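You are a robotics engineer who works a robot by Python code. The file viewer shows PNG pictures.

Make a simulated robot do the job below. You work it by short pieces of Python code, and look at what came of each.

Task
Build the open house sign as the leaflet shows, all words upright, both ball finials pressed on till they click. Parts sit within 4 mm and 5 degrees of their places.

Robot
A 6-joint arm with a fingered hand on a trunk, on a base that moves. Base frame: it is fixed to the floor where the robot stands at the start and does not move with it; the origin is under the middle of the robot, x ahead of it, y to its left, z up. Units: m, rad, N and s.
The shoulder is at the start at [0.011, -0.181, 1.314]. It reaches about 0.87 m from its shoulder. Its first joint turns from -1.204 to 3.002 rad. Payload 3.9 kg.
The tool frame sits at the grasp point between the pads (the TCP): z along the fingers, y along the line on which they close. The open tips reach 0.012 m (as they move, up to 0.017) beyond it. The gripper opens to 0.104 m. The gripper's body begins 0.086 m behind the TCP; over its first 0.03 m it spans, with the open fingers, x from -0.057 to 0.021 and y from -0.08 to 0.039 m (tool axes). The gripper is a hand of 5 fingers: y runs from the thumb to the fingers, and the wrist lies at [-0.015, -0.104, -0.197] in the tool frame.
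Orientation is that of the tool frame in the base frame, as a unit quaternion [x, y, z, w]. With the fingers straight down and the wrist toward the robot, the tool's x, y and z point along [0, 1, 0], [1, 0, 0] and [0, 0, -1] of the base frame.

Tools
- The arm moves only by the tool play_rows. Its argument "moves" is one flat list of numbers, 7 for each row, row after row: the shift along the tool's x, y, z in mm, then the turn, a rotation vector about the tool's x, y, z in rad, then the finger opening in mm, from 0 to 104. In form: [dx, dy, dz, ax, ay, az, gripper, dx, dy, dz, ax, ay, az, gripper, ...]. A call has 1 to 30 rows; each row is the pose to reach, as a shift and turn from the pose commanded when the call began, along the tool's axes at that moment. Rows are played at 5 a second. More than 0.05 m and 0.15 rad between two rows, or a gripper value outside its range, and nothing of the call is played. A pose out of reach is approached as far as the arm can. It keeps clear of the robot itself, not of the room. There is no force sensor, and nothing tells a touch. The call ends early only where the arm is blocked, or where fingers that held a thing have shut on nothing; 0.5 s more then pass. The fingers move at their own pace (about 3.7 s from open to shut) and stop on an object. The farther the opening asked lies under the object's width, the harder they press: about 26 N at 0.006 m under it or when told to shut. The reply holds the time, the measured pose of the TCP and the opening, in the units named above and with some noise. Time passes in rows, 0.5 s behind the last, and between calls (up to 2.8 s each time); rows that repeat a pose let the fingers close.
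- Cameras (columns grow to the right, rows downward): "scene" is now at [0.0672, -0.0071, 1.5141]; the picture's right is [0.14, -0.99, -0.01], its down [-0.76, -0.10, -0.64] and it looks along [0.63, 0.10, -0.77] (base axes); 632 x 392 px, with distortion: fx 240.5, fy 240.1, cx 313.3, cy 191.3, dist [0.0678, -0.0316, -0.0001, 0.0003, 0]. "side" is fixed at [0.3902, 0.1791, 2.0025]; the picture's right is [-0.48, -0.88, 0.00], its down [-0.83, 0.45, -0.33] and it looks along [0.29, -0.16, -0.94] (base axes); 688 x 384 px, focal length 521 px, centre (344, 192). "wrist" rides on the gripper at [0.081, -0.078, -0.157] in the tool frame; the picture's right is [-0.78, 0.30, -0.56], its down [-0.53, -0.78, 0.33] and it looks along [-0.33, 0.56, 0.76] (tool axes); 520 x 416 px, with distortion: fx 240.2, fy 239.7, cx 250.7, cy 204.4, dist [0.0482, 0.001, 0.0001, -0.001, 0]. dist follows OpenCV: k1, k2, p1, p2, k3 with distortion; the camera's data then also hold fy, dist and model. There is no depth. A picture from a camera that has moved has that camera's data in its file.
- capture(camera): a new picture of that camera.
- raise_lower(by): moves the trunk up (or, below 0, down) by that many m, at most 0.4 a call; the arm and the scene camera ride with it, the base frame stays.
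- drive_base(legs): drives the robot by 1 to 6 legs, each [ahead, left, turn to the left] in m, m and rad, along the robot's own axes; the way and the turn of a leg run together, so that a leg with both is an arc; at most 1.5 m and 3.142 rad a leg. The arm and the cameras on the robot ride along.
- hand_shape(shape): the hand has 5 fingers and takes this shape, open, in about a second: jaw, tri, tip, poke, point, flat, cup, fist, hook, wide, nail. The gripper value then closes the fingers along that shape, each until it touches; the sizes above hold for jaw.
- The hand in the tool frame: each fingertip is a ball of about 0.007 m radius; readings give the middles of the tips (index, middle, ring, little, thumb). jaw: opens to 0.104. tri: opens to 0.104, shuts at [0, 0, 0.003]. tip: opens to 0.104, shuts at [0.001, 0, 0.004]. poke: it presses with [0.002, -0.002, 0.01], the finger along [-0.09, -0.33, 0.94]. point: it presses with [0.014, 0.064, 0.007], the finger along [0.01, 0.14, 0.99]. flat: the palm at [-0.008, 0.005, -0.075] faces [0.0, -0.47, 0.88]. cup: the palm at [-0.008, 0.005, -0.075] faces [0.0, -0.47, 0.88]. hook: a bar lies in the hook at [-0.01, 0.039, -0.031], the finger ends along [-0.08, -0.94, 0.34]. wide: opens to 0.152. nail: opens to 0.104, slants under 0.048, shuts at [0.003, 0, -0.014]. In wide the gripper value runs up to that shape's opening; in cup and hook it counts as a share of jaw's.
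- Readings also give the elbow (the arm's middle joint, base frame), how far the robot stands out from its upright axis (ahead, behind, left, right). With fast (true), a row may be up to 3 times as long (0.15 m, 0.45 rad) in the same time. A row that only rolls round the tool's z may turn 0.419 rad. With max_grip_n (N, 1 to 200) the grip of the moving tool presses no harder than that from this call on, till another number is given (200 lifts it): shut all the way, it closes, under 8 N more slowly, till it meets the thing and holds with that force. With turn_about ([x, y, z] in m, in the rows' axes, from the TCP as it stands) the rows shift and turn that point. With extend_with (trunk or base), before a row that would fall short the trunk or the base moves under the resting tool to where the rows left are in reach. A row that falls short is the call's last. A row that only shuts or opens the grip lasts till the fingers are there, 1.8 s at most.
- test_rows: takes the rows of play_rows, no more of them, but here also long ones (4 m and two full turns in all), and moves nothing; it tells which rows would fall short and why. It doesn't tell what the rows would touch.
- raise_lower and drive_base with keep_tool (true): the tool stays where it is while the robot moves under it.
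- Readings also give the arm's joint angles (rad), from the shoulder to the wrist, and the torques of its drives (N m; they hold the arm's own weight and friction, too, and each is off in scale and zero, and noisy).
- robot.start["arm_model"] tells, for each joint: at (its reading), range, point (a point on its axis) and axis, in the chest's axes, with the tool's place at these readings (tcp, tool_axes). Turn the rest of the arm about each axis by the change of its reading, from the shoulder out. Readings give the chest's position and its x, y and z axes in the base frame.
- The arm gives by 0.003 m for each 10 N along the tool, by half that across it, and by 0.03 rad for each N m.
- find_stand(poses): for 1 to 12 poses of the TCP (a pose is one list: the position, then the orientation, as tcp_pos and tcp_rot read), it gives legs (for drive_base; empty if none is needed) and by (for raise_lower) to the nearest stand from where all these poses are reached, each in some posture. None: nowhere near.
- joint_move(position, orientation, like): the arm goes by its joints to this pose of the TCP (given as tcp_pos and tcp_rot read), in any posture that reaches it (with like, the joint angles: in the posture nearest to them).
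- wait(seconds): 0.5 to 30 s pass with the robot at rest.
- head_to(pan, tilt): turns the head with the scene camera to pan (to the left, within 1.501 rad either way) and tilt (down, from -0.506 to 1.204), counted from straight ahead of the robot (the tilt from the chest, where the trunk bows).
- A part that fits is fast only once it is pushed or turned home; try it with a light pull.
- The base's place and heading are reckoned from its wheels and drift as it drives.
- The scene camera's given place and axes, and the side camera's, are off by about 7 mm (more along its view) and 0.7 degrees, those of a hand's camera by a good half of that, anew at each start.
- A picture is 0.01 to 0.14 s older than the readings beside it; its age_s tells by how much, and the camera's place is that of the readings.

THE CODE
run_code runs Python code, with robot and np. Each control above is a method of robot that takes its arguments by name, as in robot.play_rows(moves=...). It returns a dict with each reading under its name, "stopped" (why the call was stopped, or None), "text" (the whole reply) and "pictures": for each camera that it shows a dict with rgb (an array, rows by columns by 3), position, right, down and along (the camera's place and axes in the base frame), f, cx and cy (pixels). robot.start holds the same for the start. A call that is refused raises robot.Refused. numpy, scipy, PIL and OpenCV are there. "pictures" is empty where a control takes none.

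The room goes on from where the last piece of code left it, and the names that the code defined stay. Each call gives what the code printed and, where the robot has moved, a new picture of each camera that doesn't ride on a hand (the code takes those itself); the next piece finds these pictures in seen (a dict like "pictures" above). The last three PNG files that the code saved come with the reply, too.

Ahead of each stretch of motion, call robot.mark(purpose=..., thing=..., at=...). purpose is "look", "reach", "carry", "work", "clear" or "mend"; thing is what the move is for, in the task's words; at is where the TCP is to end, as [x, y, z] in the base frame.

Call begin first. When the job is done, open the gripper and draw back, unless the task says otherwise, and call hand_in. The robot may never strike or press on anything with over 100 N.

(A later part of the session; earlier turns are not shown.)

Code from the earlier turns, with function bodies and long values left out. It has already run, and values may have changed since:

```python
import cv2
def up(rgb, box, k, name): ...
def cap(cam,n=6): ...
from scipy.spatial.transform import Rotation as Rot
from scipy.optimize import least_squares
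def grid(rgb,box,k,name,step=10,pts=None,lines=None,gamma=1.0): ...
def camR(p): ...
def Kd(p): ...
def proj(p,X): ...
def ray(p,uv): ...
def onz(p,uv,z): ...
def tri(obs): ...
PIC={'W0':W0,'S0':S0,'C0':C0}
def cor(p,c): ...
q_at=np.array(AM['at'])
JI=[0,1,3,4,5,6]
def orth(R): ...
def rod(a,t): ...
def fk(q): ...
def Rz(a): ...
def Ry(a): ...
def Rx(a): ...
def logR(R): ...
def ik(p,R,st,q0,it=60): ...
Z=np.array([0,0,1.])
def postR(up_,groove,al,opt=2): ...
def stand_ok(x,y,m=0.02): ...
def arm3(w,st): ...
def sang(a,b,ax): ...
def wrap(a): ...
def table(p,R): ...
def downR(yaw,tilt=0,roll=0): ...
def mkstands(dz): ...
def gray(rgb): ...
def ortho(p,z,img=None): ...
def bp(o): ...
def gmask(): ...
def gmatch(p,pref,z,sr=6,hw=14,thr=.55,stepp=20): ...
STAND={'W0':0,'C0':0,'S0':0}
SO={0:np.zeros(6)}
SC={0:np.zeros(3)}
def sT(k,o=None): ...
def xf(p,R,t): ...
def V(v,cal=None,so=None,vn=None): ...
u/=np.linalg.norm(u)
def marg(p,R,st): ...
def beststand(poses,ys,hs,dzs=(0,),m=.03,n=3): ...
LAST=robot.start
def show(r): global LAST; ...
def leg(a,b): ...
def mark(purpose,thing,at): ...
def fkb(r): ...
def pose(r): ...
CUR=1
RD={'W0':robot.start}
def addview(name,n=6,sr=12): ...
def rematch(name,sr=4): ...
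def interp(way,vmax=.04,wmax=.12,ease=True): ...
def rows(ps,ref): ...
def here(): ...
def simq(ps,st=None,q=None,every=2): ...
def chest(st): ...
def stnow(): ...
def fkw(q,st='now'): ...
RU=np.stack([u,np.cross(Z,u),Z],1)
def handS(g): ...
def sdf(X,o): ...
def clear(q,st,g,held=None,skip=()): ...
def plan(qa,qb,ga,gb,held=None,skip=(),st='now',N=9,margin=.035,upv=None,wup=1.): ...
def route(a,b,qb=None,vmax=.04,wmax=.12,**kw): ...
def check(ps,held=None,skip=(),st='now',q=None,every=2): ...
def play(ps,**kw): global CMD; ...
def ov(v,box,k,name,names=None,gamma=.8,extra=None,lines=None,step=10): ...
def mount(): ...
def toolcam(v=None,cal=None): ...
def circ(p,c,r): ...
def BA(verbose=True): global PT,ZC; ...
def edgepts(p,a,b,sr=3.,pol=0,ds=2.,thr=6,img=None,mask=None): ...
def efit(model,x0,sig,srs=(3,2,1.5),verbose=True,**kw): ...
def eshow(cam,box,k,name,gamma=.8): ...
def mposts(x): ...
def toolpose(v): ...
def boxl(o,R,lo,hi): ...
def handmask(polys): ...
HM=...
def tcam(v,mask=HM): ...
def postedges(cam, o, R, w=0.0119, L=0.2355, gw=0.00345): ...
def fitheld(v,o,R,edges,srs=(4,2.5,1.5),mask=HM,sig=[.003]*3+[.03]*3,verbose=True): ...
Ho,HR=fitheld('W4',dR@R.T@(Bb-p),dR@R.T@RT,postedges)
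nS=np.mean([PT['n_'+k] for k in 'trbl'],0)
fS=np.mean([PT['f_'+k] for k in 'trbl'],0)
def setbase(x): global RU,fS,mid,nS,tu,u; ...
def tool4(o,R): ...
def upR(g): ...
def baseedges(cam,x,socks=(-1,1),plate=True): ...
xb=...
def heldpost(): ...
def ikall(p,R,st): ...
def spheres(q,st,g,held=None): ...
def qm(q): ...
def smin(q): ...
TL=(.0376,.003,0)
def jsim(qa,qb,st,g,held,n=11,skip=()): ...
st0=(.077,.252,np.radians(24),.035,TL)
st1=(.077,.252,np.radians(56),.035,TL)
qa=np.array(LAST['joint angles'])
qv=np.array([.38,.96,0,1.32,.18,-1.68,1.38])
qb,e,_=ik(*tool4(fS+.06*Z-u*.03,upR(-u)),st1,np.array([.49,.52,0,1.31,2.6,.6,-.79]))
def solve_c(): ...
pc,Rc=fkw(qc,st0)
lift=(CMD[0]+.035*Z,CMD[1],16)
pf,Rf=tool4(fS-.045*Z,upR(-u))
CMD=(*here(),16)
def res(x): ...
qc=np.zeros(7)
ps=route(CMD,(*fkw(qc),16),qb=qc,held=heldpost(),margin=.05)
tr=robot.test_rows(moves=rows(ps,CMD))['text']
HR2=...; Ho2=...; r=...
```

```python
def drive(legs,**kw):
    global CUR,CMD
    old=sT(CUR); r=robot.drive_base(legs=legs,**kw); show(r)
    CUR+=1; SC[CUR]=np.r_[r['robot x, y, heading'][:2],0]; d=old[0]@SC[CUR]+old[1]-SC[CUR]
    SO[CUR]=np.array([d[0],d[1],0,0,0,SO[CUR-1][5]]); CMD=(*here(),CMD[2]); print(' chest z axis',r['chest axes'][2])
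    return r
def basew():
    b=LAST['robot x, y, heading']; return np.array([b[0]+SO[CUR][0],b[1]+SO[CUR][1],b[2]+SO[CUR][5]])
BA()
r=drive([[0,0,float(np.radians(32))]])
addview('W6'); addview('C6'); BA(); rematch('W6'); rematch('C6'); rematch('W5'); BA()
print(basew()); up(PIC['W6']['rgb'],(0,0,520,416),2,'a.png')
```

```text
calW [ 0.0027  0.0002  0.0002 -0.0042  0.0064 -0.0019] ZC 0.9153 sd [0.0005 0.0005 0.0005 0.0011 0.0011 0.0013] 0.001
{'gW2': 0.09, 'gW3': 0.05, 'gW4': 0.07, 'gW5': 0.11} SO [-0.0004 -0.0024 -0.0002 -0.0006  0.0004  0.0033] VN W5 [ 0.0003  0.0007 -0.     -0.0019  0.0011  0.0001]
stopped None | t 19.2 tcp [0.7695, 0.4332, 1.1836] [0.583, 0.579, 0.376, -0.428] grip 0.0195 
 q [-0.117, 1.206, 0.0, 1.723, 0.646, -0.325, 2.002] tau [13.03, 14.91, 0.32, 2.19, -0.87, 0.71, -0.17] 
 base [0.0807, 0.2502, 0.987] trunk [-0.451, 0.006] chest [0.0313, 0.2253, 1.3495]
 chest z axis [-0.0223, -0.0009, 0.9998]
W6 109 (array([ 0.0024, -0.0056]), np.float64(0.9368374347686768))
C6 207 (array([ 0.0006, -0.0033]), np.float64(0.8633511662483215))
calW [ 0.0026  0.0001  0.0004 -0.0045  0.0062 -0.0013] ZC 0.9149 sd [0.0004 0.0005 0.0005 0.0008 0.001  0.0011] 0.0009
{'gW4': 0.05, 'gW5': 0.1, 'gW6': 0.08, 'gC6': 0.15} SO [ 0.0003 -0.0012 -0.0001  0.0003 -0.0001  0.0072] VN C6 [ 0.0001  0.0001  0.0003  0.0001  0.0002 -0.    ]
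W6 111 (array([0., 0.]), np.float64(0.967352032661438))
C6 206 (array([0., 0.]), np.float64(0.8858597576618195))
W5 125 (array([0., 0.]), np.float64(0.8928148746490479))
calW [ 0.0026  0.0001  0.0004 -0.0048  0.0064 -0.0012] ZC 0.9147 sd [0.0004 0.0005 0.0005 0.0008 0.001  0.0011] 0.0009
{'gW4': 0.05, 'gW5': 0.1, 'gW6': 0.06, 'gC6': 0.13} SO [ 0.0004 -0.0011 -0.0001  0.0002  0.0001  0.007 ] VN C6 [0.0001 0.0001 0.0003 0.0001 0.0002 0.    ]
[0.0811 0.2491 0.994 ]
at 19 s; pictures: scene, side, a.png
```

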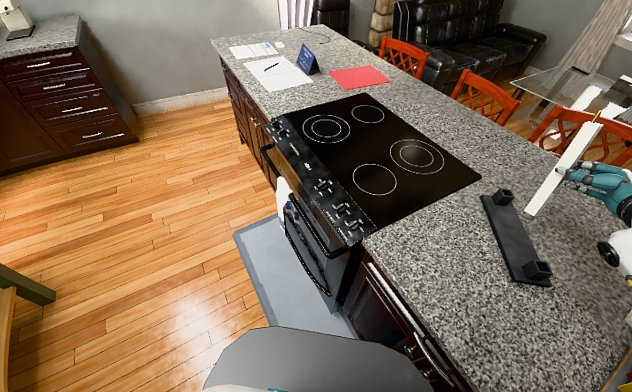

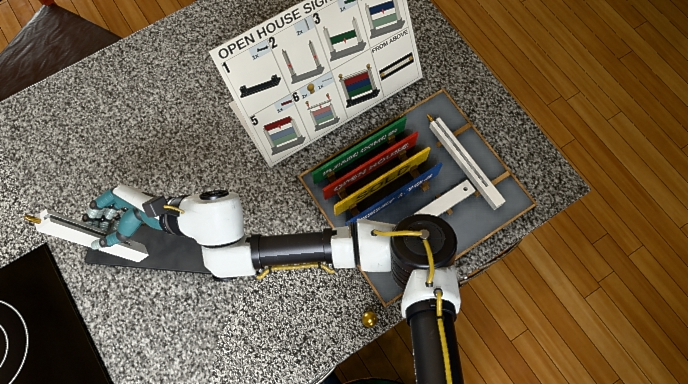

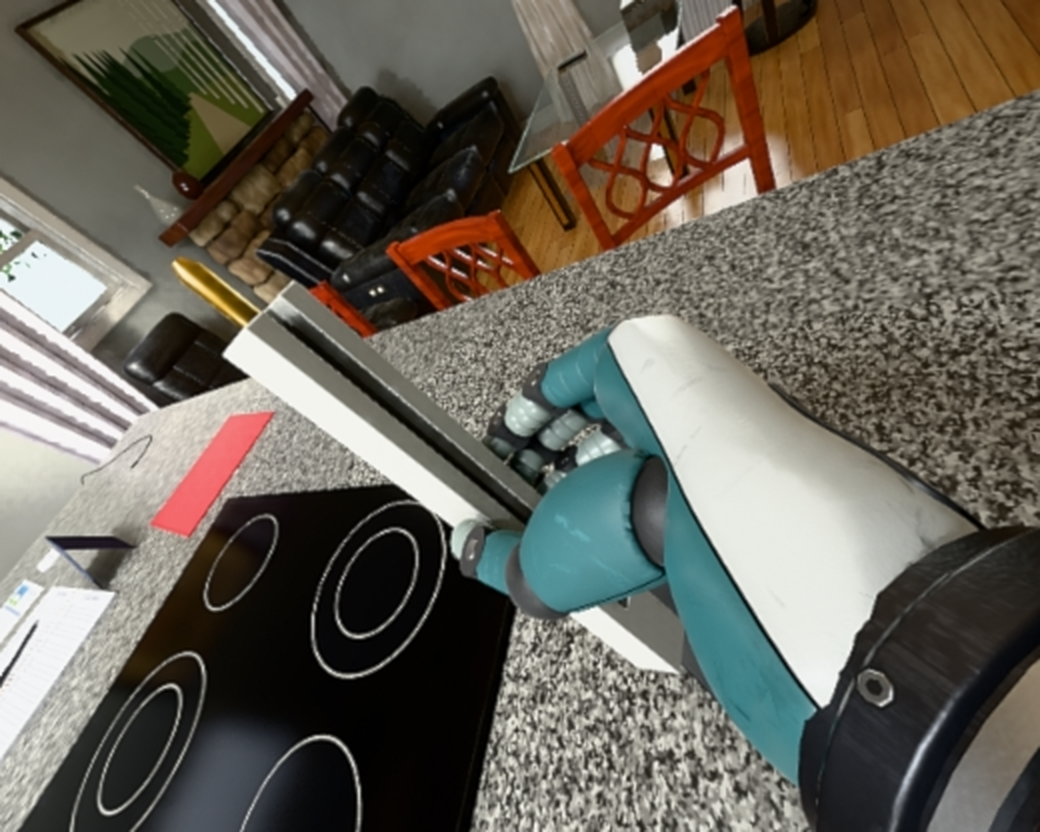

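```python
Ho,HR=fitheld('W6',Ho2,HR2,postedges); print(Ho,HR)
cams=[V(v) for v in ('W1','W5','S0','C0','C1','C6')]
xb=efit(lambda x:sum([baseedges(c,x) for c in cams],[]),xb,[.002,.002,.02,.002,.002,.001,.001,.001,.002,.002],srs=(2,1.5,1.2)); setbase(xb); print(nS,fS)
for off,h in ((.01,.045),(0,.01),(0,-.047),(.05,-.047)):
    for m,q,_ in ikall(*tool4(fS+h*Z-u*off,upR(-u)),'now'):
        D,ns,p,R=clear(q,'now',16)
        print(off,h,np.round(q[JI],2),round(smin(q),3),{n:round(float(d),3) for n,d in zip(ns,D.min(1)) if d<.08})
qb,e,_=ik(*tool4(fS+.045*Z-u*.01,upR(-u)),'now',qb); print(qb,e)
jsim(np.array(LAST['joint angles']),qb,'now',16,heldpost())
```

```text
fit [-0.0003 -0.0001 -0.0014 -0.0004 -0.0028  0.0066] 
 sd [0.0001 0.0001 0.0002 0.0023 0.002  0.001 ] 
 edges [(7, 0.02), (57, 0.33), (16, 0.13), (51, 0.01), (21, 0.07), (54, 0.16), (39, -0.32), (4, 0.2), (37, -0.37), (3, 0.16), (5, -0.11), (7, 0.01), (7, -0.16)]
[-0.131  -0.0102  0.0226] [[ 0.9892  0.0805 -0.1227]
 [ 0.0832 -0.9964  0.0171]
 [-0.1209 -0.0271 -0.9923]]
fit [0.7936 0.4056 0.9752 0.931  0.9756 0.125  0.0122 0.0172 0.1487 0.0446] 
 sd [0.0002 0.0002 0.0007 0.0003 0.0002 0.0001 0.0001 0.0002 0.0002 0.0001] 
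 edges [(7, -0.06), (5, -0.13), (12, -0.14), (11, 0.15), (7, -0.06), (5, 0.29), None, None, None, None, None, None, (28, 0.11), (45, 0.0), None, (3, -0.04), None, None, (2, -0.26), None, (5, 0.08), (3, -0.13), (7, 0.92), (8, -0.06), (5, -0.43), (3, -0.02), (5, -0.58), (25, 0.19), (4, -0.1), (4, -0.17), (6, 0.04), (6, 0.0), (4, 0.05), (4, -0.12), (4, -0.09), (4, -0.22), (6, -0.14), (6, 0.08), (3, 0.03), (4, -0.17), (16, -0.02), (55, -0.12), (3, 0.37), (3, 0.65), (3, 0.13), None, (3, 0.07), (3, 0.24), (2, 0.42), (3, 0.5), (1, 0.91), (3, -0.04), (3, 0.24), (2, 0.14), (8, -0.02), (27, 0.07), (3, 0.16), (3, 0.47), (2, -0.77), None, (3, 0.47), (3, -0.14), (3, 0.4), (3, 0.39), (2, 0.74), (3, 0.06), (3, 0.33), (2, 0.11), (9, -0.02), (32, 0.09), (2, 0.09), (2, 0.43), (1, 0.05), (5, 0.06), (3, 0.65), (3, -0.06), (3, -0.99), (3, 0.25), (3, -0.19), (4, -0.0), (3, 0.37), (2, 0.08), (14, 0.02), (42, 0.07)]
[0.7234 0.3021 0.9756] [0.8637 0.5091 0.9756]
0.01 0.045 [ 0.41  0.5   1.16 -0.9  -0.5   2.8 ] 0.051 {}
0.01 0.045 [ 0.4   0.73  1.42  2.75  0.67 -0.69] 0.098 {}
0 0.01 [ 0.42  0.66  1.31  2.63  0.59 -0.62] 0.084 {}
0 -0.047 [ 0.42  0.58  1.18  2.39  0.5  -0.44] 0.064 {'sockF': 0.038}
0.05 -0.047 [ 0.22  0.67  1.41  2.49  0.61 -0.4 ] 0.082 {'sockN': 0.061, 'sockF': 0.063}
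[ 0.3957  0.7267  0.      1.4207  2.752   0.673  -0.6863] 5.725769879957968e-07
0.00 [0.773 0.443 1.181] up [0.14 0.24 0.96] clear 0.118 sockN 15
0.10 [0.77  0.452 1.189] up [0.07 0.16 0.98] clear 0.122 sockF 15
0.20 [0.771 0.46  1.201] up [-0.    0.05  1.  ] clear 0.116 sockF 15
0.30 [0.778 0.464 1.214] up [-0.08 -0.06  0.99] clear 0.116 sockF 15
0.40 [0.789 0.466 1.226] up [-0.16 -0.16  0.97] clear 0.122 sockF 15
0.50 [0.804 0.466 1.234] up [-0.23 -0.22  0.95] clear 0.129 sockF 15
0.60 [0.822 0.464 1.234] up [-0.27 -0.24  0.93] clear 0.128 sockN 26
0.70 [0.838 0.464 1.226] up [-0.28 -0.22  0.93] clear 0.123 sockN 26
0.80 [0.852 0.468 1.208] up [-0.24 -0.16  0.96] clear 0.103 sockF 15
0.90 [0.858 0.478 1.183] up [-0.14 -0.09  0.99] clear 0.073 sockF 15
1.00 [0.854 0.496 1.154] up [0. 0. 1.] clear 0.041 sockF 15
at 19 s; pictures: none, as the robot has not moved
```

```python
def jmove(p,R,like):
    global CMD
    Rs,t=sT(CUR); r=robot.joint_move(position=[float(v) for v in Rs.T@(p-t)],orientation=[float(v) for v in Rot.from_matrix(Rs.T@R).as_quat()],like=[float(v) for v in like])
    show(r); CMD=(p,R,CMD[2]); a,B=here(); print(' err mm',(a-p)*1000,logR(B@R.T)); return r
r=jmove(*tool4(fS+.04*Z-u*.008,upR(-u)),qb)
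addview('W7',sr=6); addview('C7',sr=6); BA()
Ho,HR=fitheld('W7',Ho,HR,postedges); print(Ho,HR)
p,R=toolpose('W7'); print('foot',(R@Ho+p-fS)@RU*1000,logR(R@HR@upR(-u).T))
def socklines(c,w=.0125): return [(c+RU@np.array([a*w,b*w,0]),c+RU@np.array([c_*w,d*w,0])) for a,b,c_,d in ((1,1,1,-1),(1,-1,-1,-1),(-1,-1,-1,1),(-1,1,1,1))]
ov('W7',(240,270,400,416),7,'a.png',names=[],lines=socklines(fS)+socklines(fS,.0172),gamma=.6)
ov('C7',(460,90,632,300),5,'b.png',names=[],lines=socklines(fS)+boxl(R@Ho+p,R@HR,(0,-.012,-.012),(.236,.012,.012)),gamma=.6,step=0)
```

```text
Traceback (most recent call last):
  File "code37", line 6, in <module>
    r=jmove(*tool4(fS+.04*Z-u*.008,upR(-u)),qb)
  File "code37", line 4, in jmove
    Rs,t=sT(CUR); r=robot.joint_move(position=[float(v) for v in Rs.T@(p-t)],orientation=[float(v) for v in Rot.from_matrix(Rs.T@R).as_quat()],like=[float(v) for v in like])
                    ~~~~~~~~~~~~~~~~^^^^^^^^^^^^^^^^^^^^^^^^^^^^^^^^^^^^^^^^^^^^^^^^^^^^^^^^^^^^^^^^^^^^^^^^^^^^^^^^^^^^^^^^^^^^^^^^^^^^^^^^^^^^^^^^^^^^^^^^^^^^^^^^^^^^^^^^^
Refused: it found no way there; nothing moved
at 19 s; pictures: scene, side
```

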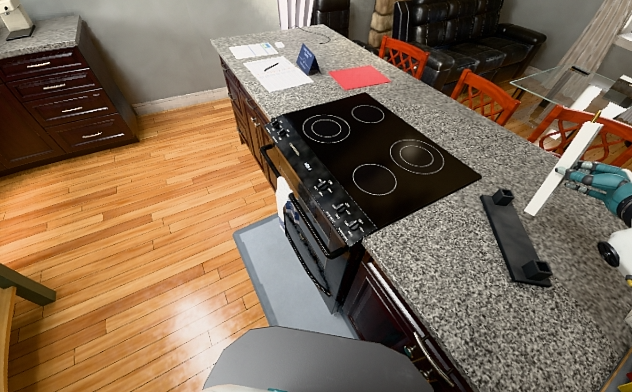

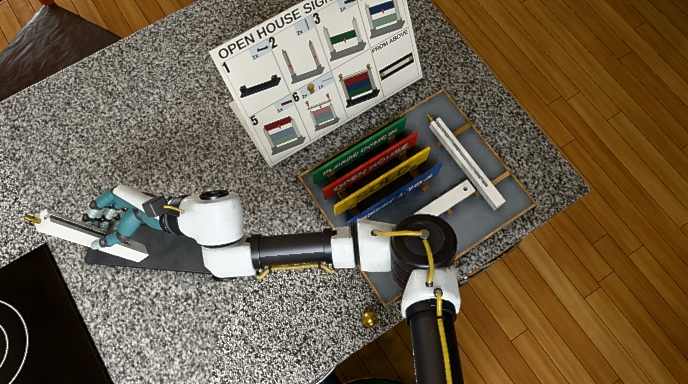

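```python
CMD=(*toolpose('W6'),16)
qa=ik(CMD[0],CMD[1],'now',LAST['joint angles'])[0]
def detJ(q):
    a,B,pts,axs=fk(q); return np.linalg.det(np.r_[np.cross(axs,a-pts).T,.3*axs.T])
print([(round(smin(qa+f*(qb-qa)),3),np.sign(detJ(qa+f*(qb-qa)))) for f in np.linspace(0,1,11)])
ps=interp([CMD]+[(*fkw(qa+f*(qb-qa)),16) for f in np.linspace(0,1,31)[1:]],vmax=.02,wmax=.06); print(len(ps))
dn=[(*tool4(fS+h*Z,upR(-u)),16) for h in (.01,-.01,-.03,-.04,-.05)]
print(robot.test_rows(moves=rows(ps+dn,CMD))['text'])
ps=interp([CMD,(*tool4(fS+.04*Z,upR(-u)),16)]); print(len(ps)); check(ps+dn,every=1)
print(robot.test_rows(moves=rows(ps+dn,CMD))['text'])
```

```text
[(np.float64(0.017), np.float64(-1.0)), (np.float64(0.019), np.float64(-1.0)), (np.float64(0.015), np.float64(-1.0)), (np.float64(0.005), np.float64(-1.0)), (np.float64(0.007), np.float64(1.0)), (np.float64(0.021), np.float64(1.0)), (np.float64(0.035), np.float64(1.0)), (np.float64(0.049), np.float64(1.0)), (np.float64(0.065), np.float64(1.0)), (np.float64(0.081), np.float64(1.0)), (np.float64(0.098), np.float64(1.0))]
27
Traceback (most recent call last):
  File "code38", line 9, in <module>
    print(robot.test_rows(moves=rows(ps+dn,CMD))['text'])
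          ~~~~~~~~~~~~~~~^^^^^^^^^^^^^^^^^^^^^^^
Refused: moves must be a list of 7 to 210 entries
at 19 s; pictures: none, as the robot has not moved
```

```python
ps=interp([CMD]+[(*fkw(qa+f*(qb-qa)),16) for f in np.linspace(0,1,31)[1:]],vmax=.025,wmax=.075); print(len(ps))
print(robot.test_rows(moves=rows(ps+dn,CMD))['text'])
ps=interp([CMD,(*tool4(fS+.04*Z,upR(-u)),16)]); print(len(ps)); check(ps+dn,every=1)
print(robot.test_rows(moves=rows(ps+dn,CMD))['text'])
b=basew(); TL2=(.0009,-.0223,0)
for dz in (.035,0,-.03,-.06):
  for hd in (45,50,57,65):
    st=(b[0],b[1],np.radians(hd),dz,TL2); o=''
    for off,h in ((0,.01),(0,-.047),(.05,-.03)):
        q,e,_=ik(*tool4(fS+h*Z-u*off,upR(-u)),st,[.41,.5,0,1.16,-.9,-.5,2.7]); D,ns,p,R=clear(q,st,16,skip=('sockF',))
        o+=f" | {np.round(q[JI],2)} e{e*1000:.0f} s{smin(q):.3f} {D.min():.3f} {ns[D.min(1).argmin()]}"
    print(dz,hd,o)
```

```text
22
would fall short: row 8, 9, 10, 11, 12, 13, 14, 15, 16, 17, 18, 19, 20, 21, 22, 23, 24, 25, 26, 27 (row 8: the arm can't take that pose from this posture; short by 0.006 m and 0.052 rad; another posture of the arm reaches the last pose; with extend_with the robot looks for a place from which the rows are in reach)
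fingertips at the last pose, as now bent (base frame): [[0.882, 0.498, 1.058], [0.881, 0.497, 1.043], [0.878, 0.491, 1.027], [0.87, 0.48, 1.014], [0.854, 0.516, 1.051]]
8
0 [0.775 0.442 1.182] [-0.12  1.18  1.72  0.49 -0.33  2.13] err 0.0000 clear 0.185 sockN 16
1 [0.786 0.45  1.177] [-0.01  1.02  1.69  0.38 -0.43  2.09] err 0.0000 clear 0.157 ball1 17
2 [0.8   0.46  1.172] [ 0.1   0.87  1.63  0.19 -0.49  2.11] err 0.0000 clear 0.123 ball2 17
3 [0.814 0.471 1.166] [ 0.19  0.74  1.55 -0.03 -0.5   2.18] err 0.0000 clear 0.098 ball2 17
4 [0.828 0.481 1.161] [ 0.27  0.63  1.43 -0.28 -0.49  2.31] err 0.0000 clear 0.087 ball2 17
5 [0.842 0.492 1.155] [ 0.35  0.55  1.29 -0.58 -0.47  2.52] err 0.0000 clear 0.093 ball2 17
6 [0.854 0.5   1.151] [ 0.42  0.5   1.16 -0.84 -0.47  2.74] err 0.0001 clear 0.106 ball2 17
7 [0.859 0.504 1.149] [ 0.45  0.49  1.09 -0.97 -0.48  2.85] err 0.0000 clear 0.103 sockN 16
8 [0.859 0.504 1.119] [ 0.44  0.48  0.99 -1.16 -0.43  3.  ] err 0.0183 clear 0.073 sockN 16
9 [0.859 0.504 1.099] [ 0.44  0.48  0.92 -1.3  -0.41  3.  ] err 0.0657 clear 0.054 sockN 16
10 [0.859 0.504 1.079] [ 0.44  0.49  0.86 -1.45 -0.39  3.  ] err 0.1159 clear 0.037 sockN 16
11 [0.859 0.504 1.069] [ 0.44  0.49  0.82 -1.53 -0.39  3.  ] err 0.1414 clear 0.028 sockN 16
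12 [0.859 0.504 1.059] [ 0.45  0.49  0.79 -1.6  -0.38  3.  ] err 0.1668 clear 0.020 sockN 16
would fall short: row 10, 11, 12, 13 (row 10: joint 6 at its end (1 is at the shoulder); short by 0.008 m and 0.0 rad; another posture of the arm reaches the last pose; with extend_with the robot looks for a place from which the rows are in reach)
fingertips at the last pose, as now bent (base frame): [[0.882, 0.498, 1.058], [0.881, 0.497, 1.043], [0.878, 0.491, 1.027], [0.87, 0.48, 1.014], [0.854, 0.516, 1.051]]
0.035 45  | [ 0.68  0.26  0.74 -1.6  -0.29  3.  ] e81 s0.028 0.066 sockN | [ 0.69  0.31  0.57 -2.1  -0.3   3.  ] e249 s0.031 0.018 sockN | [ 0.48  0.3   0.91 -1.56 -0.31  3.  ] e91 s0.031 0.039 sockN
0.035 50  | [ 0.59  0.34  0.84 -1.39 -0.34  3.  ] e42 s0.032 0.070 sockN | [ 0.6   0.38  0.66 -1.87 -0.32  3.  ] e205 s0.032 0.019 sockN | [ 0.4   0.39  1.   -1.4  -0.36  3.  ] e70 s0.036 0.041 sockN
0.035 57  | [ 0.45  0.48  0.98 -1.17 -0.43  3.  ] e20 s0.041 0.073 sockN | [ 0.46  0.49  0.79 -1.59 -0.38  3.  ] e161 s0.037 0.023 sockN | [ 0.25  0.53  1.11 -1.22 -0.47  3.  ] e66 s0.046 0.042 sockN
0.035 65  | [ 0.25  0.66  1.11 -0.99 -0.55  3.  ] e37 s0.054 0.071 sockN | [ 0.27  0.63  0.92 -1.32 -0.48  3.  ] e142 s0.045 0.025 sockN | [ 0.04  0.71  1.21 -1.06 -0.61  3.  ] e97 s0.061 0.038 sockN
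0 45  | [ 0.68  0.24  0.85 -1.26 -0.33  2.9 ] e0 s0.030 0.081 sockN | [ 0.68  0.28  0.68 -1.79 -0.29  3.  ] e147 s0.029 0.024 sockN | [ 0.49  0.28  1.03 -1.24 -0.34  2.94] e0 s0.032 0.052 counter
0 50  | [ 0.6   0.33  0.96 -1.1  -0.39  2.82] e0 s0.037 0.085 sockN | [ 0.59  0.36  0.78 -1.57 -0.33  3.  ] e104 s0.032 0.031 sockN | [ 0.4   0.38  1.12 -1.12 -0.41  2.93] e0 s0.040 0.052 counter
0 57  | [ 0.46  0.48  1.09 -0.95 -0.49  2.82] e0 s0.048 0.084 counter | [ 0.45  0.48  0.91 -1.32 -0.41  3.  ] e71 s0.038 0.036 sockN | [ 0.25  0.54  1.23 -1.   -0.52  2.99] e0 s0.051 0.042 ball2
0 65  | [ 0.25  0.69  1.22 -0.82 -0.61  2.95] e0 s0.063 0.078 ball2 | [ 0.25  0.65  1.04 -1.11 -0.52  3.  ] e73 s0.050 0.036 sockN | [ 0.02  0.76  1.33 -0.89 -0.67  3.  ] e53 s0.068 0.043 sockN
-0.03 45  | [ 0.7   0.22  0.94 -1.02 -0.38  2.63] e0 s0.036 0.077 counter | [ 0.67  0.25  0.77 -1.51 -0.3   3.  ] e51 s0.028 0.036 counter | [ 0.5   0.26  1.13 -1.   -0.39  2.66] e0 s0.038 0.038 counter
-0.03 50  | [ 0.61  0.32  1.05 -0.91 -0.45  2.6 ] e0 s0.044 0.070 counter | [ 0.59  0.34  0.88 -1.31 -0.35  3.  ] e16 s0.033 0.035 counter | [ 0.41  0.37  1.21 -0.92 -0.46  2.7 ] e0 s0.046 0.036 counter
-0.03 57  | [ 0.48  0.49  1.18 -0.79 -0.54  2.65] e0 s0.057 0.067 counter | [ 0.45  0.48  1.01 -1.11 -0.44  3.  ] e0 s0.042 0.035 counter | [ 0.26  0.55  1.32 -0.85 -0.57  2.83] e0 s0.059 0.018 ball2
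-0.03 65  | [ 0.26  0.72  1.3  -0.7  -0.66  2.84] e0 s0.072 0.057 ball2 | [ 0.25  0.67  1.15 -0.94 -0.57  3.  ] e23 s0.057 0.035 counter | [ 0.01  0.8   1.42 -0.77 -0.72  3.  ] e23 s0.076 0.039 ball2
-0.06 45  | [ 0.72  0.21  1.03 -0.85 -0.45  2.42] e0 s0.045 0.062 counter | [ 0.68  0.23  0.87 -1.23 -0.34  2.86] e0 s0.031 0.035 counter | [ 0.52  0.25  1.22 -0.82 -0.46  2.45] e0 s0.048 0.021 counter
-0.06 50  | [ 0.64  0.32  1.13 -0.76 -0.51  2.43] e0 s0.054 0.053 counter | [ 0.6   0.33  0.98 -1.07 -0.4   2.79] e0 s0.038 0.028 counter | [ 0.43  0.37  1.3  -0.77 -0.53  2.53] e0 s0.056 0.019 counter
-0.06 57  | [ 0.5   0.5   1.25 -0.67 -0.6   2.51] e0 s0.066 0.048 counter | [ 0.46  0.48  1.11 -0.93 -0.49  2.8 ] e0 s0.049 0.025 counter | [ 0.28  0.57  1.4  -0.72 -0.63  2.69] e0 s0.068 -0.002 ball2
-0.06 65  | [ 0.28  0.75  1.37 -0.59 -0.72  2.73] e0 s0.081 0.039 ball2 | [ 0.25  0.7   1.24 -0.8  -0.62  2.94] e0 s0.064 0.030 ball2 | [ 0.01  0.86  1.5  -0.66 -0.77  3.  ] e1 s0.084 0.022 ball2
at 19 s; pictures: scene, side
```

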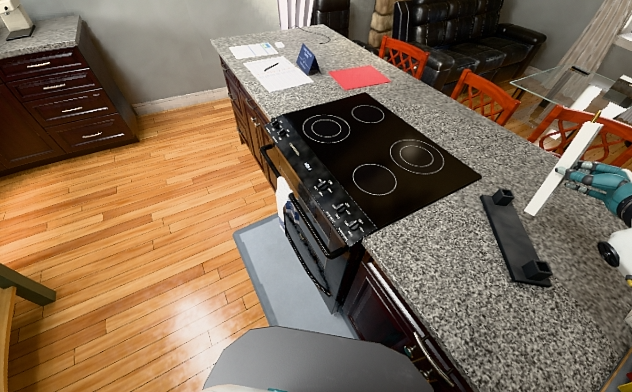

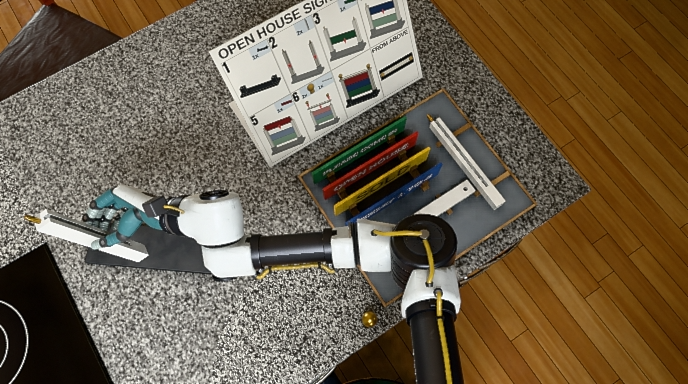

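```python
ok=False
for f in (.92,.85,.75,.65,.55):
    q=qa+f*(qb-qa)
    try:
        r=jmove(*fkw(q),q); ok=True; print('done',f); break
    except robot.Refused as e: print(f,e)
```

```text
0.92 it found no way there; nothing moved
0.85 it found no way there; nothing moved
0.75 it found no way there; nothing moved
0.65 it found no way there; nothing moved
0.55 it found no way there; nothing moved
at 19 s; pictures: scene, side
```

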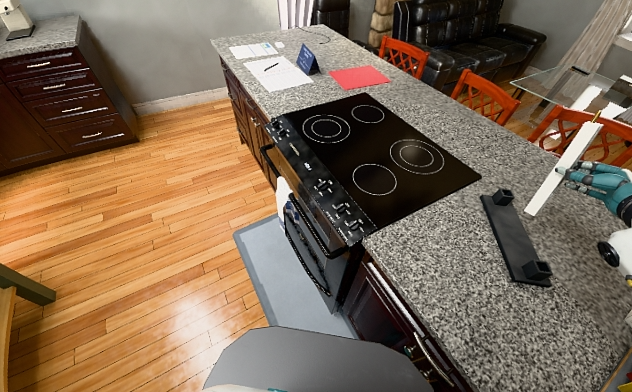

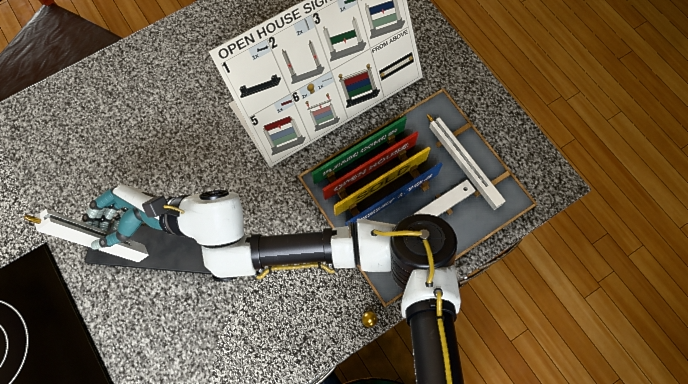

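```python
PIC['S6']=cap('side',4); STAND['S6']=0
X,rr,_,_=spheres(qa,'now',16)
c=V('S6'); grid(c['rgb'],(0,150,520,384),2,'a.png',lines=[circ(c,x,r_) for x,r_ in zip(X,rr)],step=0,gamma=.7)
cp,cR=np.array(RD['W1']['chest position']),orth(np.array(RD['W1']['chest axes']).T)
_,_,pts,axs=fk(np.array(RD['W1']['joint angles'])); e=cR@pts[2]+cp; print(e,cR@axs[2])
c=V('C0'); X0,rr0,_,_=spheres(q_at,(0,0,0,0,(.0121,.0011,0)),104); grid(c['rgb'],(440,130,632,392),4,'b.png',lines=[circ(c,x,r_) for x,r_ in zip(X0[:-1],rr0)],step=0,gamma=.7)
for dz in (-.04,-.05):
    st=(b[0],b[1],b[2],dz,TL2); print(chest(st)[0]-chest('now')[0])
    for off,h in ((0,.015),(0,-.02),(0,-.047),(.025,-.04),(.03,0)):
        q,e,_=ik(*tool4(fS+h*Z-u*off,upR(-u)),st,[.41,.5,0,1.16,-.9,-.5,2.7]); D,ns,p,R=clear(q,st,16,skip=('sockF',)); X=spheres(q,st,16)[0]
        print(dz,off,h,np.round(q[JI],2),'elb',X[-5],chest(st)[1]@fk(q)[3][2],'fa',X[-6],{n:(round(float(d.min()),3),int(d.argmin())) for n,d in zip(ns,D) if d.min()<.05})
```

```text
[ 0.3521 -0.0294  1.0446] [ 0.2045 -0.8968  0.3923]
[ 0.0011 -0.0038 -0.0752]
-0.04 0 0.015 [ 0.49  0.49  1.22 -0.73 -0.57  2.58] elb [0.4357 0.2115 1.039 ] [ 0.6093 -0.6658  0.4306] fa [0.6497 0.4262 1.068 ] {}
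-0.04 0 -0.02 [ 0.46  0.48  1.13 -0.89 -0.5   2.76] elb [0.4303 0.2081 1.0334] [ 0.621  -0.6559  0.4291] fa [0.6527 0.4162 1.0294] {'counter': (0.048, 18)}
-0.04 0 -0.047 [ 0.45  0.48  1.05 -1.04 -0.46  2.93] elb [0.4277 0.2065 1.0308] [ 0.6266 -0.6513  0.4281] fa [0.6557 0.4062 1.0008] {'counter': (0.035, 16)}
-0.04 0.025 -0.04 [ 0.36  0.51  1.2  -0.91 -0.52  2.84] elb [0.4217 0.1791 1.0221] [ 0.6287 -0.6175  0.4727] fa [0.64   0.391  1.0084] {'counter': (0.034, 18), 'ball2': (0.033, 17)}
-0.04 0.03 0 [ 0.36  0.54  1.33 -0.72 -0.61  2.64] elb [0.4278 0.1753 1.027 ] [ 0.6117 -0.6196  0.4919] fa [0.6338 0.3982 1.0516] {'ball2': (0.033, 17)}
[ 0.0014 -0.0038 -0.0852]
-0.05 0 0.015 [ 0.5   0.49  1.24 -0.69 -0.59  2.53] elb [0.4376 0.2127 1.0309] [ 0.6054 -0.6693  0.4308] fa [0.649  0.4286 1.0692] {}
-0.05 0 -0.02 [ 0.47  0.48  1.16 -0.84 -0.52  2.7 ] elb [0.4317 0.2088 1.0246] [ 0.6184 -0.6581  0.4296] fa [0.6517 0.4194 1.0303] {'counter': (0.042, 18)}
-0.05 0 -0.047 [ 0.46  0.48  1.08 -0.98 -0.48  2.86] elb [0.4286 0.2069 1.0214] [ 0.6252 -0.6524  0.4284] fa [0.6545 0.4102 1.0012] {'counter': (0.031, 18)}
-0.05 0.025 -0.04 [ 0.36  0.51  1.23 -0.86 -0.54  2.78] elb [0.4233 0.1793 1.0132] [ 0.6255 -0.6192  0.4748] fa [0.639  0.3942 1.0091] {'counter': (0.028, 18), 'ball2': (0.028, 17)}
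-0.05 0.03 0 [ 0.37  0.54  1.36 -0.68 -0.63  2.59] elb [0.4301 0.176  1.0189] [ 0.6065 -0.6227  0.4943] fa [0.6331 0.4005 1.0526] {'counter': (0.045, 17), 'ball2': (0.028, 17)}
at 19 s; pictures: a.png, b.png
```

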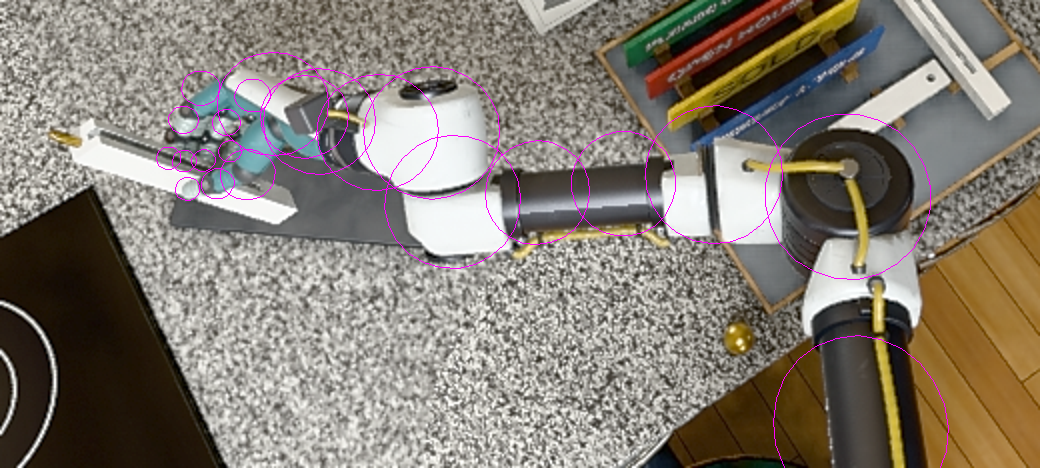

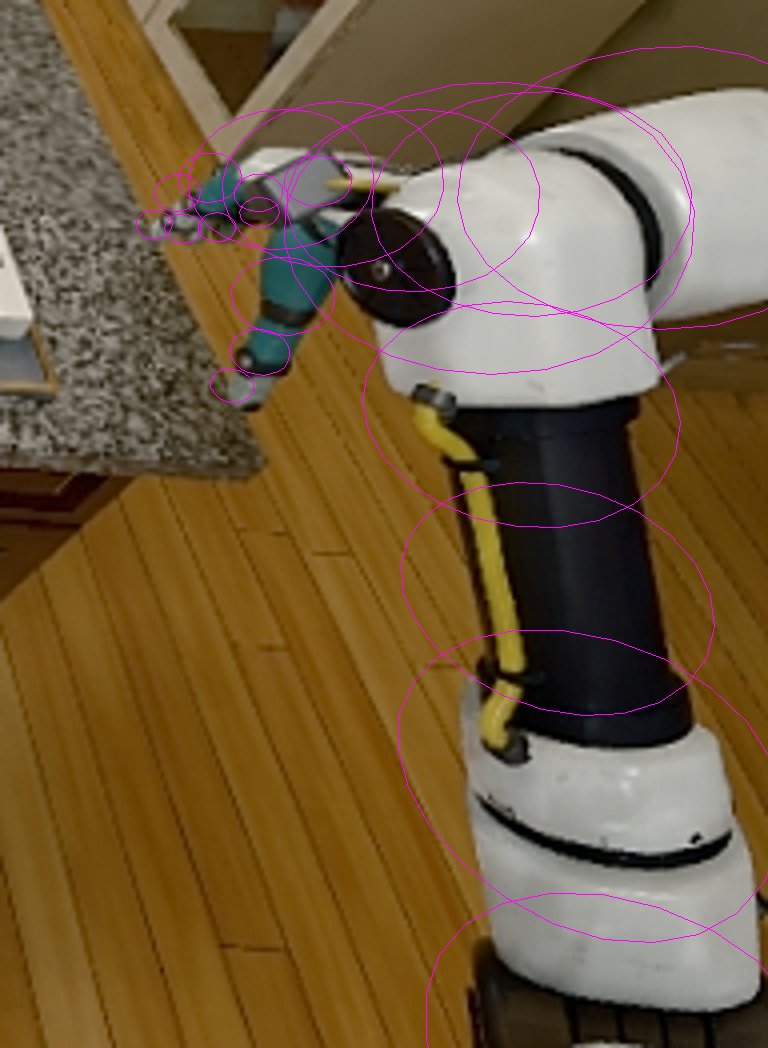

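```python
ps=interp([CMD,(*tool4(fS+.108*Z-np.array([.002,0,0]),upR(-u)),16)],vmax=.03,wmax=.08); check(ps,held=heldpost(),every=3)
r=play(ps)
if r['stopped'] is None:
    r=robot.raise_lower(by=-0.085); show(r)
addview('W7',sr=6); addview('C7',sr=6); BA()
Ho,HR=fitheld('W7',Ho,HR,postedges); print(Ho,HR)
def refitbase(views,verbose=False):
    global xb
    cams=[V(v) for v in views]
    xb=efit(lambda x:sum([baseedges(c,x) for c in cams],[]),xb,[.002,.002,.02,.002,.002,.001,.001,.001,.002,.002],srs=(2,1.5,1.2),verbose=verbose); setbase(xb); print('base',xb)
BV=('W1','W5','S0','C0','C1','C6'); refitbase(BV)
p,R=toolpose('W7'); CMD=(p,R,16); print('foot',(R@Ho+p-fS)@RU*1000,logR(R@HR@upR(-u).T))
def socklines(c,w=.0125): return [(c+RU@np.array([a*w,b*w,0]),c+RU@np.array([c_*w,d*w,0])) for a,b,c_,d in ((1,1,1,-1),(1,-1,-1,-1),(-1,-1,-1,1),(-1,1,1,1))]
ov('W7',(240,270,400,416),7,'a.png',names=[],lines=socklines(fS)+socklines(fS,.0172),gamma=.6)
ov('C7',(460,70,632,280),5,'b.png',names=[],lines=socklines(fS)+boxl(R@Ho+p,R@HR,(0,-.012,-.012),(.236,.012,.012)),gamma=.6,step=0)
```

```text
0 [0.773 0.44  1.185] [-0.15  1.22  1.72  0.49 -0.3   2.17] err 0.0000 clear 0.120 sockN 15
3 [0.799 0.46  1.195] [ 0.11  0.92  1.67  0.23 -0.53  2.12] err 0.0000 clear 0.109 sockF 15
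6 [0.827 0.482 1.206] [ 0.31  0.68  1.53 -0.16 -0.61  2.21] err 0.0000 clear 0.097 sockF 15
9 [0.853 0.501 1.215] [ 0.47  0.52  1.31 -0.59 -0.61  2.45] err 0.0000 clear 0.103 sockF 15
10 [0.857 0.504 1.217] [ 0.5   0.5   1.27 -0.66 -0.61  2.5 ] err 0.0000 clear 0.104 sockF 15
stopped None | t 21.9 tcp [0.8618, 0.5078, 1.2134] [0.654, 0.371, 0.599, -0.276] grip 0.0198 
 q [0.541, 0.482, 0.0, 1.197, -0.677, -0.576, 2.494] tau [21.42, 8.74, 0.36, 6.69, -0.85, 0.48, -0.24] 
 base [0.0806, 0.2502, 0.987] trunk [-0.451, 0.006] chest [0.0307, 0.2272, 1.3499]
 err vs cmd mm [ 3.2359  7.653  -3.4394] rot [-0.0077  0.0053  0.0069] []
{"joints allow a turn about the tool's z of": [1.571, -0.524]}
stopped None | t 23.6 tcp [0.8624, 0.5058, 1.13] [0.653, 0.371, 0.599, -0.276] grip 0.019 
 q [0.532, 0.494, 0.0, 1.251, -0.649, -0.602, 2.48] tau [21.2, 8.4, 0.46, 6.21, -1.0, 0.53, -0.16] 
 base [0.0807, 0.2502, 0.987] trunk [-0.366, 0.091] chest [0.0374, 0.2326, 1.2644]
W7 73 (array([-0.0008,  0.0002]), np.float64(0.9255618453025818))
C7 110 (array([0.0001, 0.0001]), np.float64(0.9067156910896301))
calW [ 0.0024  0.0001  0.0006 -0.0048  0.0065 -0.001 ] ZC 0.9144 sd [0.0004 0.0004 0.0005 0.0007 0.0009 0.001 ] 0.0007
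{'gW6': 0.07, 'gC6': 0.13, 'gW7': 0.09, 'gC7': 0.13} SO [ 0.0009 -0.0006 -0.0001  0.0006 -0.      0.0066] VN C7 [ 0.0002  0.      0.0001 -0.0002 -0.0003  0.0001]
fit [ 0.0002  0.0004  0.0006  0.0206 -0.0161  0.0164] 
 sd [0.0001 0.0001 0.0002 0.0023 0.0018 0.001 ] 
 edges [(9, -0.21), (60, 0.1), (17, 0.24), (52, -0.02), (23, 0.06), (53, 0.16), (28, -0.59), (4, 0.2), (39, -0.78), (4, 0.25), (5, 0.0), (7, 0.11), (7, -0.24)]
[-0.131  -0.0124  0.0209] [[ 0.9895  0.0974 -0.1071]
 [ 0.1017 -0.9942  0.0357]
 [-0.103  -0.0462 -0.9936]]
base [0.7937 0.4056 0.9751 0.9307 0.9753 0.1251 0.0122 0.0171 0.1487 0.0446]
foot [ 2.1717  3.8593 22.577 ] [-0.0108  0.0301  0.025 ]
at 24 s; pictures: scene, side, a.png, b.png
```

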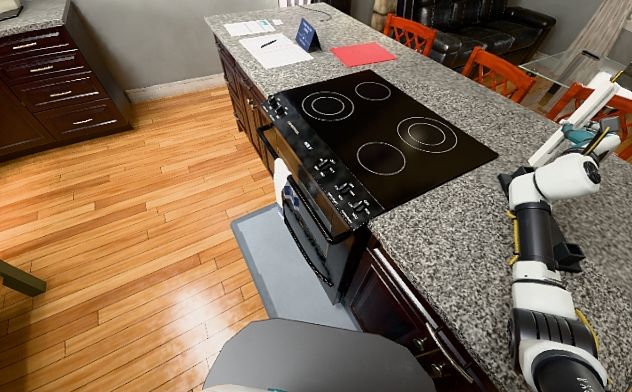

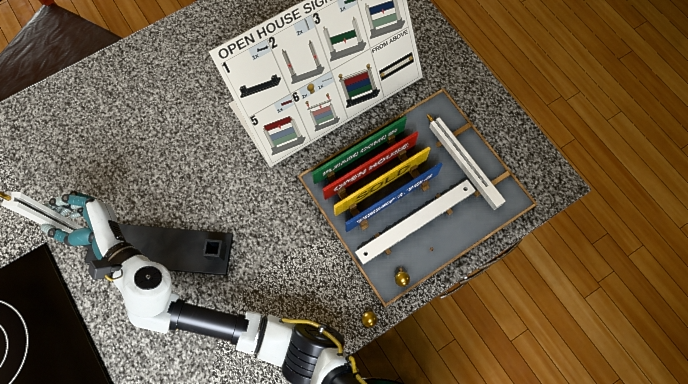

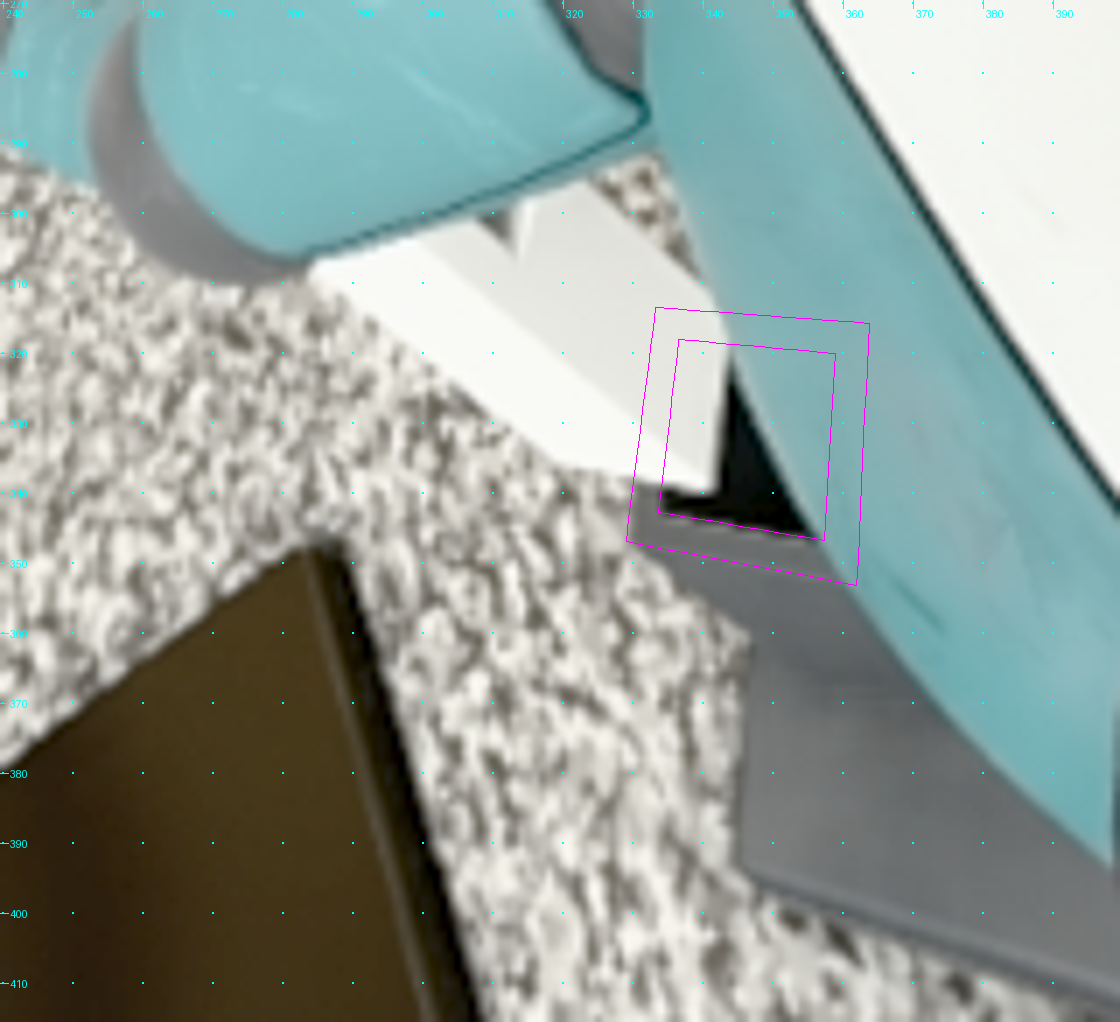

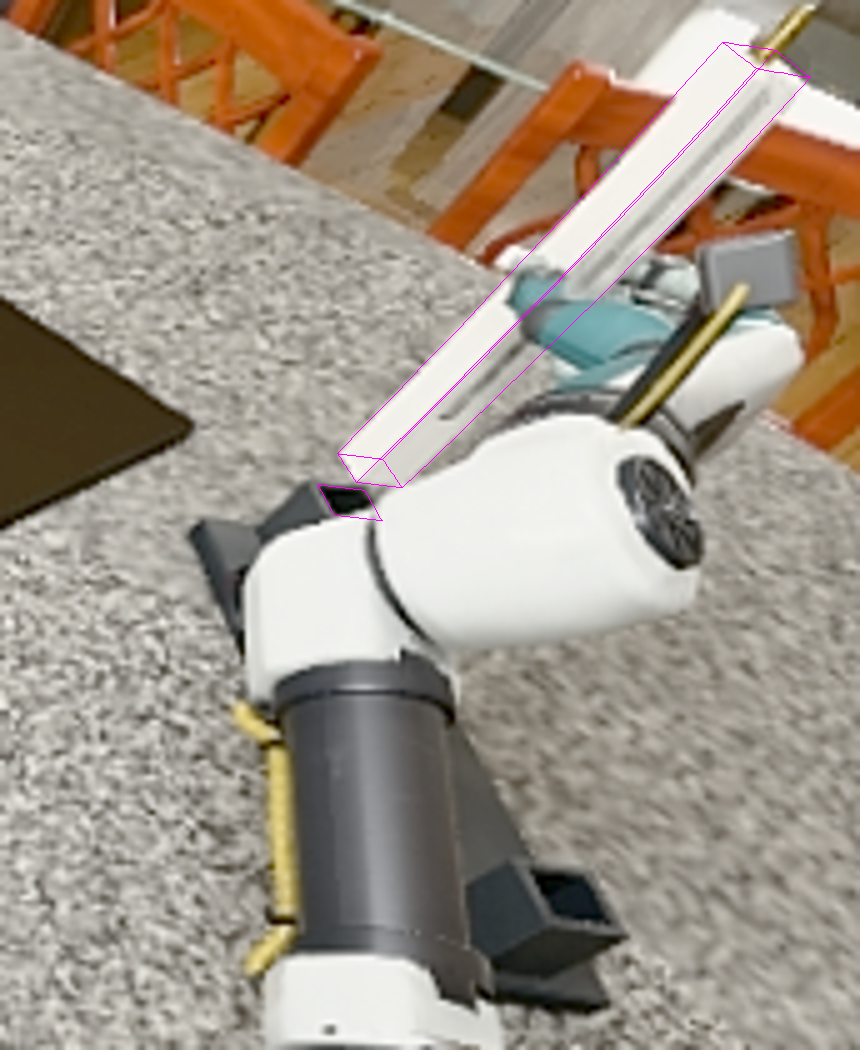

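```python
def postedges(cam,o,R,w=.0119,L=.2355,gw=.00345,lo=0.):
    f=lambda *c: o+R@np.array(c); c=R.T@(cam['position']-o); E=[]
    for sy in (-1,1):
        for sz in (-1,1):
            if sy*c[1]>w or sz*c[2]>w:
                for a,b in ((max(lo,.006),.12),(.12,L-.004)): E.append((cam,f(a,sy*w,sz*w),f(b,sy*w,sz*w)))
    if c[0]<L+.02:
        if c[2]>w:
            for sy in (-1,1): E+=[(cam,f(L,sy*w*.9,w),f(L,sy*gw*1.2,w))]
        if abs(c[1])>w+.02: sy=np.sign(c[1]); E+=[(cam,f(L,sy*w,w*.8),f(L,sy*w,-w*.8))]
    else:
        sy=-np.sign(c[1]); E+=[(cam,f(L,sy*w,w*.8),f(L,sy*w,-w*.8))]
    if lo==0:
        if abs(c[2])>w+.02: sz=np.sign(c[2]); E.append((cam,f(0,w*.7,sz*w),f(0,-w*.7,sz*w)))
        if abs(c[1])>w+.02: sy=np.sign(c[1]); E+=[(cam,f(0,sy*w,w*.7),f(0,sy*w,-w*.7))]
    return E
def armmask(c,v,shrink=.9):
    q=ik(*toolpose(v),'now',LAST['joint angles'])[0]; X,rr,_,_=spheres(q,'now',LAST['grip_width'])
    m=np.zeros(c['rgb'].shape[:2],np.uint8)
    for x,r_ in zip(X[:-1],rr):
        if (x-c['position'])@c['along']>.15: cv2.fillPoly(m,[np.clip(circ(c,x,r_*shrink+.003),-2000,2000).round().astype(np.int32)],1)
    return m>0
def wcams(k,kinds='WCS',hm=None):
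    out=[]
    for t_ in kinds:
        c=V(t_+k); c['mask']=(HM if hm is None else hm) if t_=='W' else armmask(c,'W'+k); out.append(c)
    return out
def fitworld(cams,o,R,edges,piv=None,srs=(2.5,1.5,1.2),sig=[.003]*3+[.03]*3,verbose=True):
    piv=o if piv is None else piv
    def Pq(x):
        dR=Rot.from_rotvec(x[3:]).as_matrix(); return dR@(o-piv)+piv+x[:3],dR@R
    return Pq(efit(lambda x:sum([edges(c,*Pq(x)) for c in cams],[]),np.zeros(6),sig,srs,verbose=verbose))
addview('S7')
for kinds in ('W','WC','WCS'):
    cs=wcams('7',kinds); o,Rw=fitworld(cs,R@Ho+p,R@HR,postedges); print(kinds,'foot',(o-fS)@RU*1000,logR(Rw@upR(-u).T)@RU)
eshow(cs[2],(0,170,130,290),8,'a.png'); eshow(cs[0],(80,110,380,360),4,'b.png')
```

```text
fit [ 0.0004  0.0002 -0.      0.0032 -0.0054  0.0026] 
 sd [0.0002 0.0001 0.0001 0.001  0.0018 0.0019] 
 edges [(9, -0.32), (60, -0.08), (20, 0.24), (52, -0.02), (25, -0.0), (54, 0.03), (4, 0.16), (4, 0.19), (7, 0.07), (5, 0.03), (7, -0.12)]
W foot [ 2.5918  3.6287 22.5277] [0.0161 0.0201 0.0276]
fit [ 0.0005  0.0002 -0.0001  0.0048 -0.0083  0.0025] 
 sd [0.0002 0.0001 0.0001 0.0009 0.0017 0.0019] 
 edges [(9, -0.32), (60, -0.18), (19, 0.23), (52, 0.01), (25, 0.0), (54, 0.02), (4, 0.16), (4, 0.16), (7, 0.05), (5, 0.01), (7, -0.11), (2, -0.23), (12, 0.25), (23, 0.04), (22, 0.17), (16, 0.12), (19, 0.32), (3, -0.29), None, (2, 0.13)]
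WC foot [ 2.6302  3.6152 22.4842] [0.0146 0.0172 0.0275]
fit [ 0.0005  0.0003 -0.0001  0.0062 -0.0111  0.002 ] 
 sd [0.0002 0.0001 0.0001 0.0009 0.0017 0.0019] 
 edges [(9, -0.32), (60, -0.2), (20, 0.24), (52, 0.08), (25, 0.01), (54, 0.05), (4, 0.16), (4, 0.11), (7, 0.07), (5, 0.03), (7, -0.13), (2, -0.23), (13, 0.22), (22, 0.04), (22, 0.14), (16, 0.12), (19, 0.28), (3, -0.25), None, (2, 0.13), None, (13, -0.5), None, (19, -0.12), None, (12, -0.02), (4, -0.92), None, None]
WCS foot [ 2.6921  3.5779 22.4467] [0.013  0.0145 0.0271]
at 24 s; pictures: a.png, b.png
```

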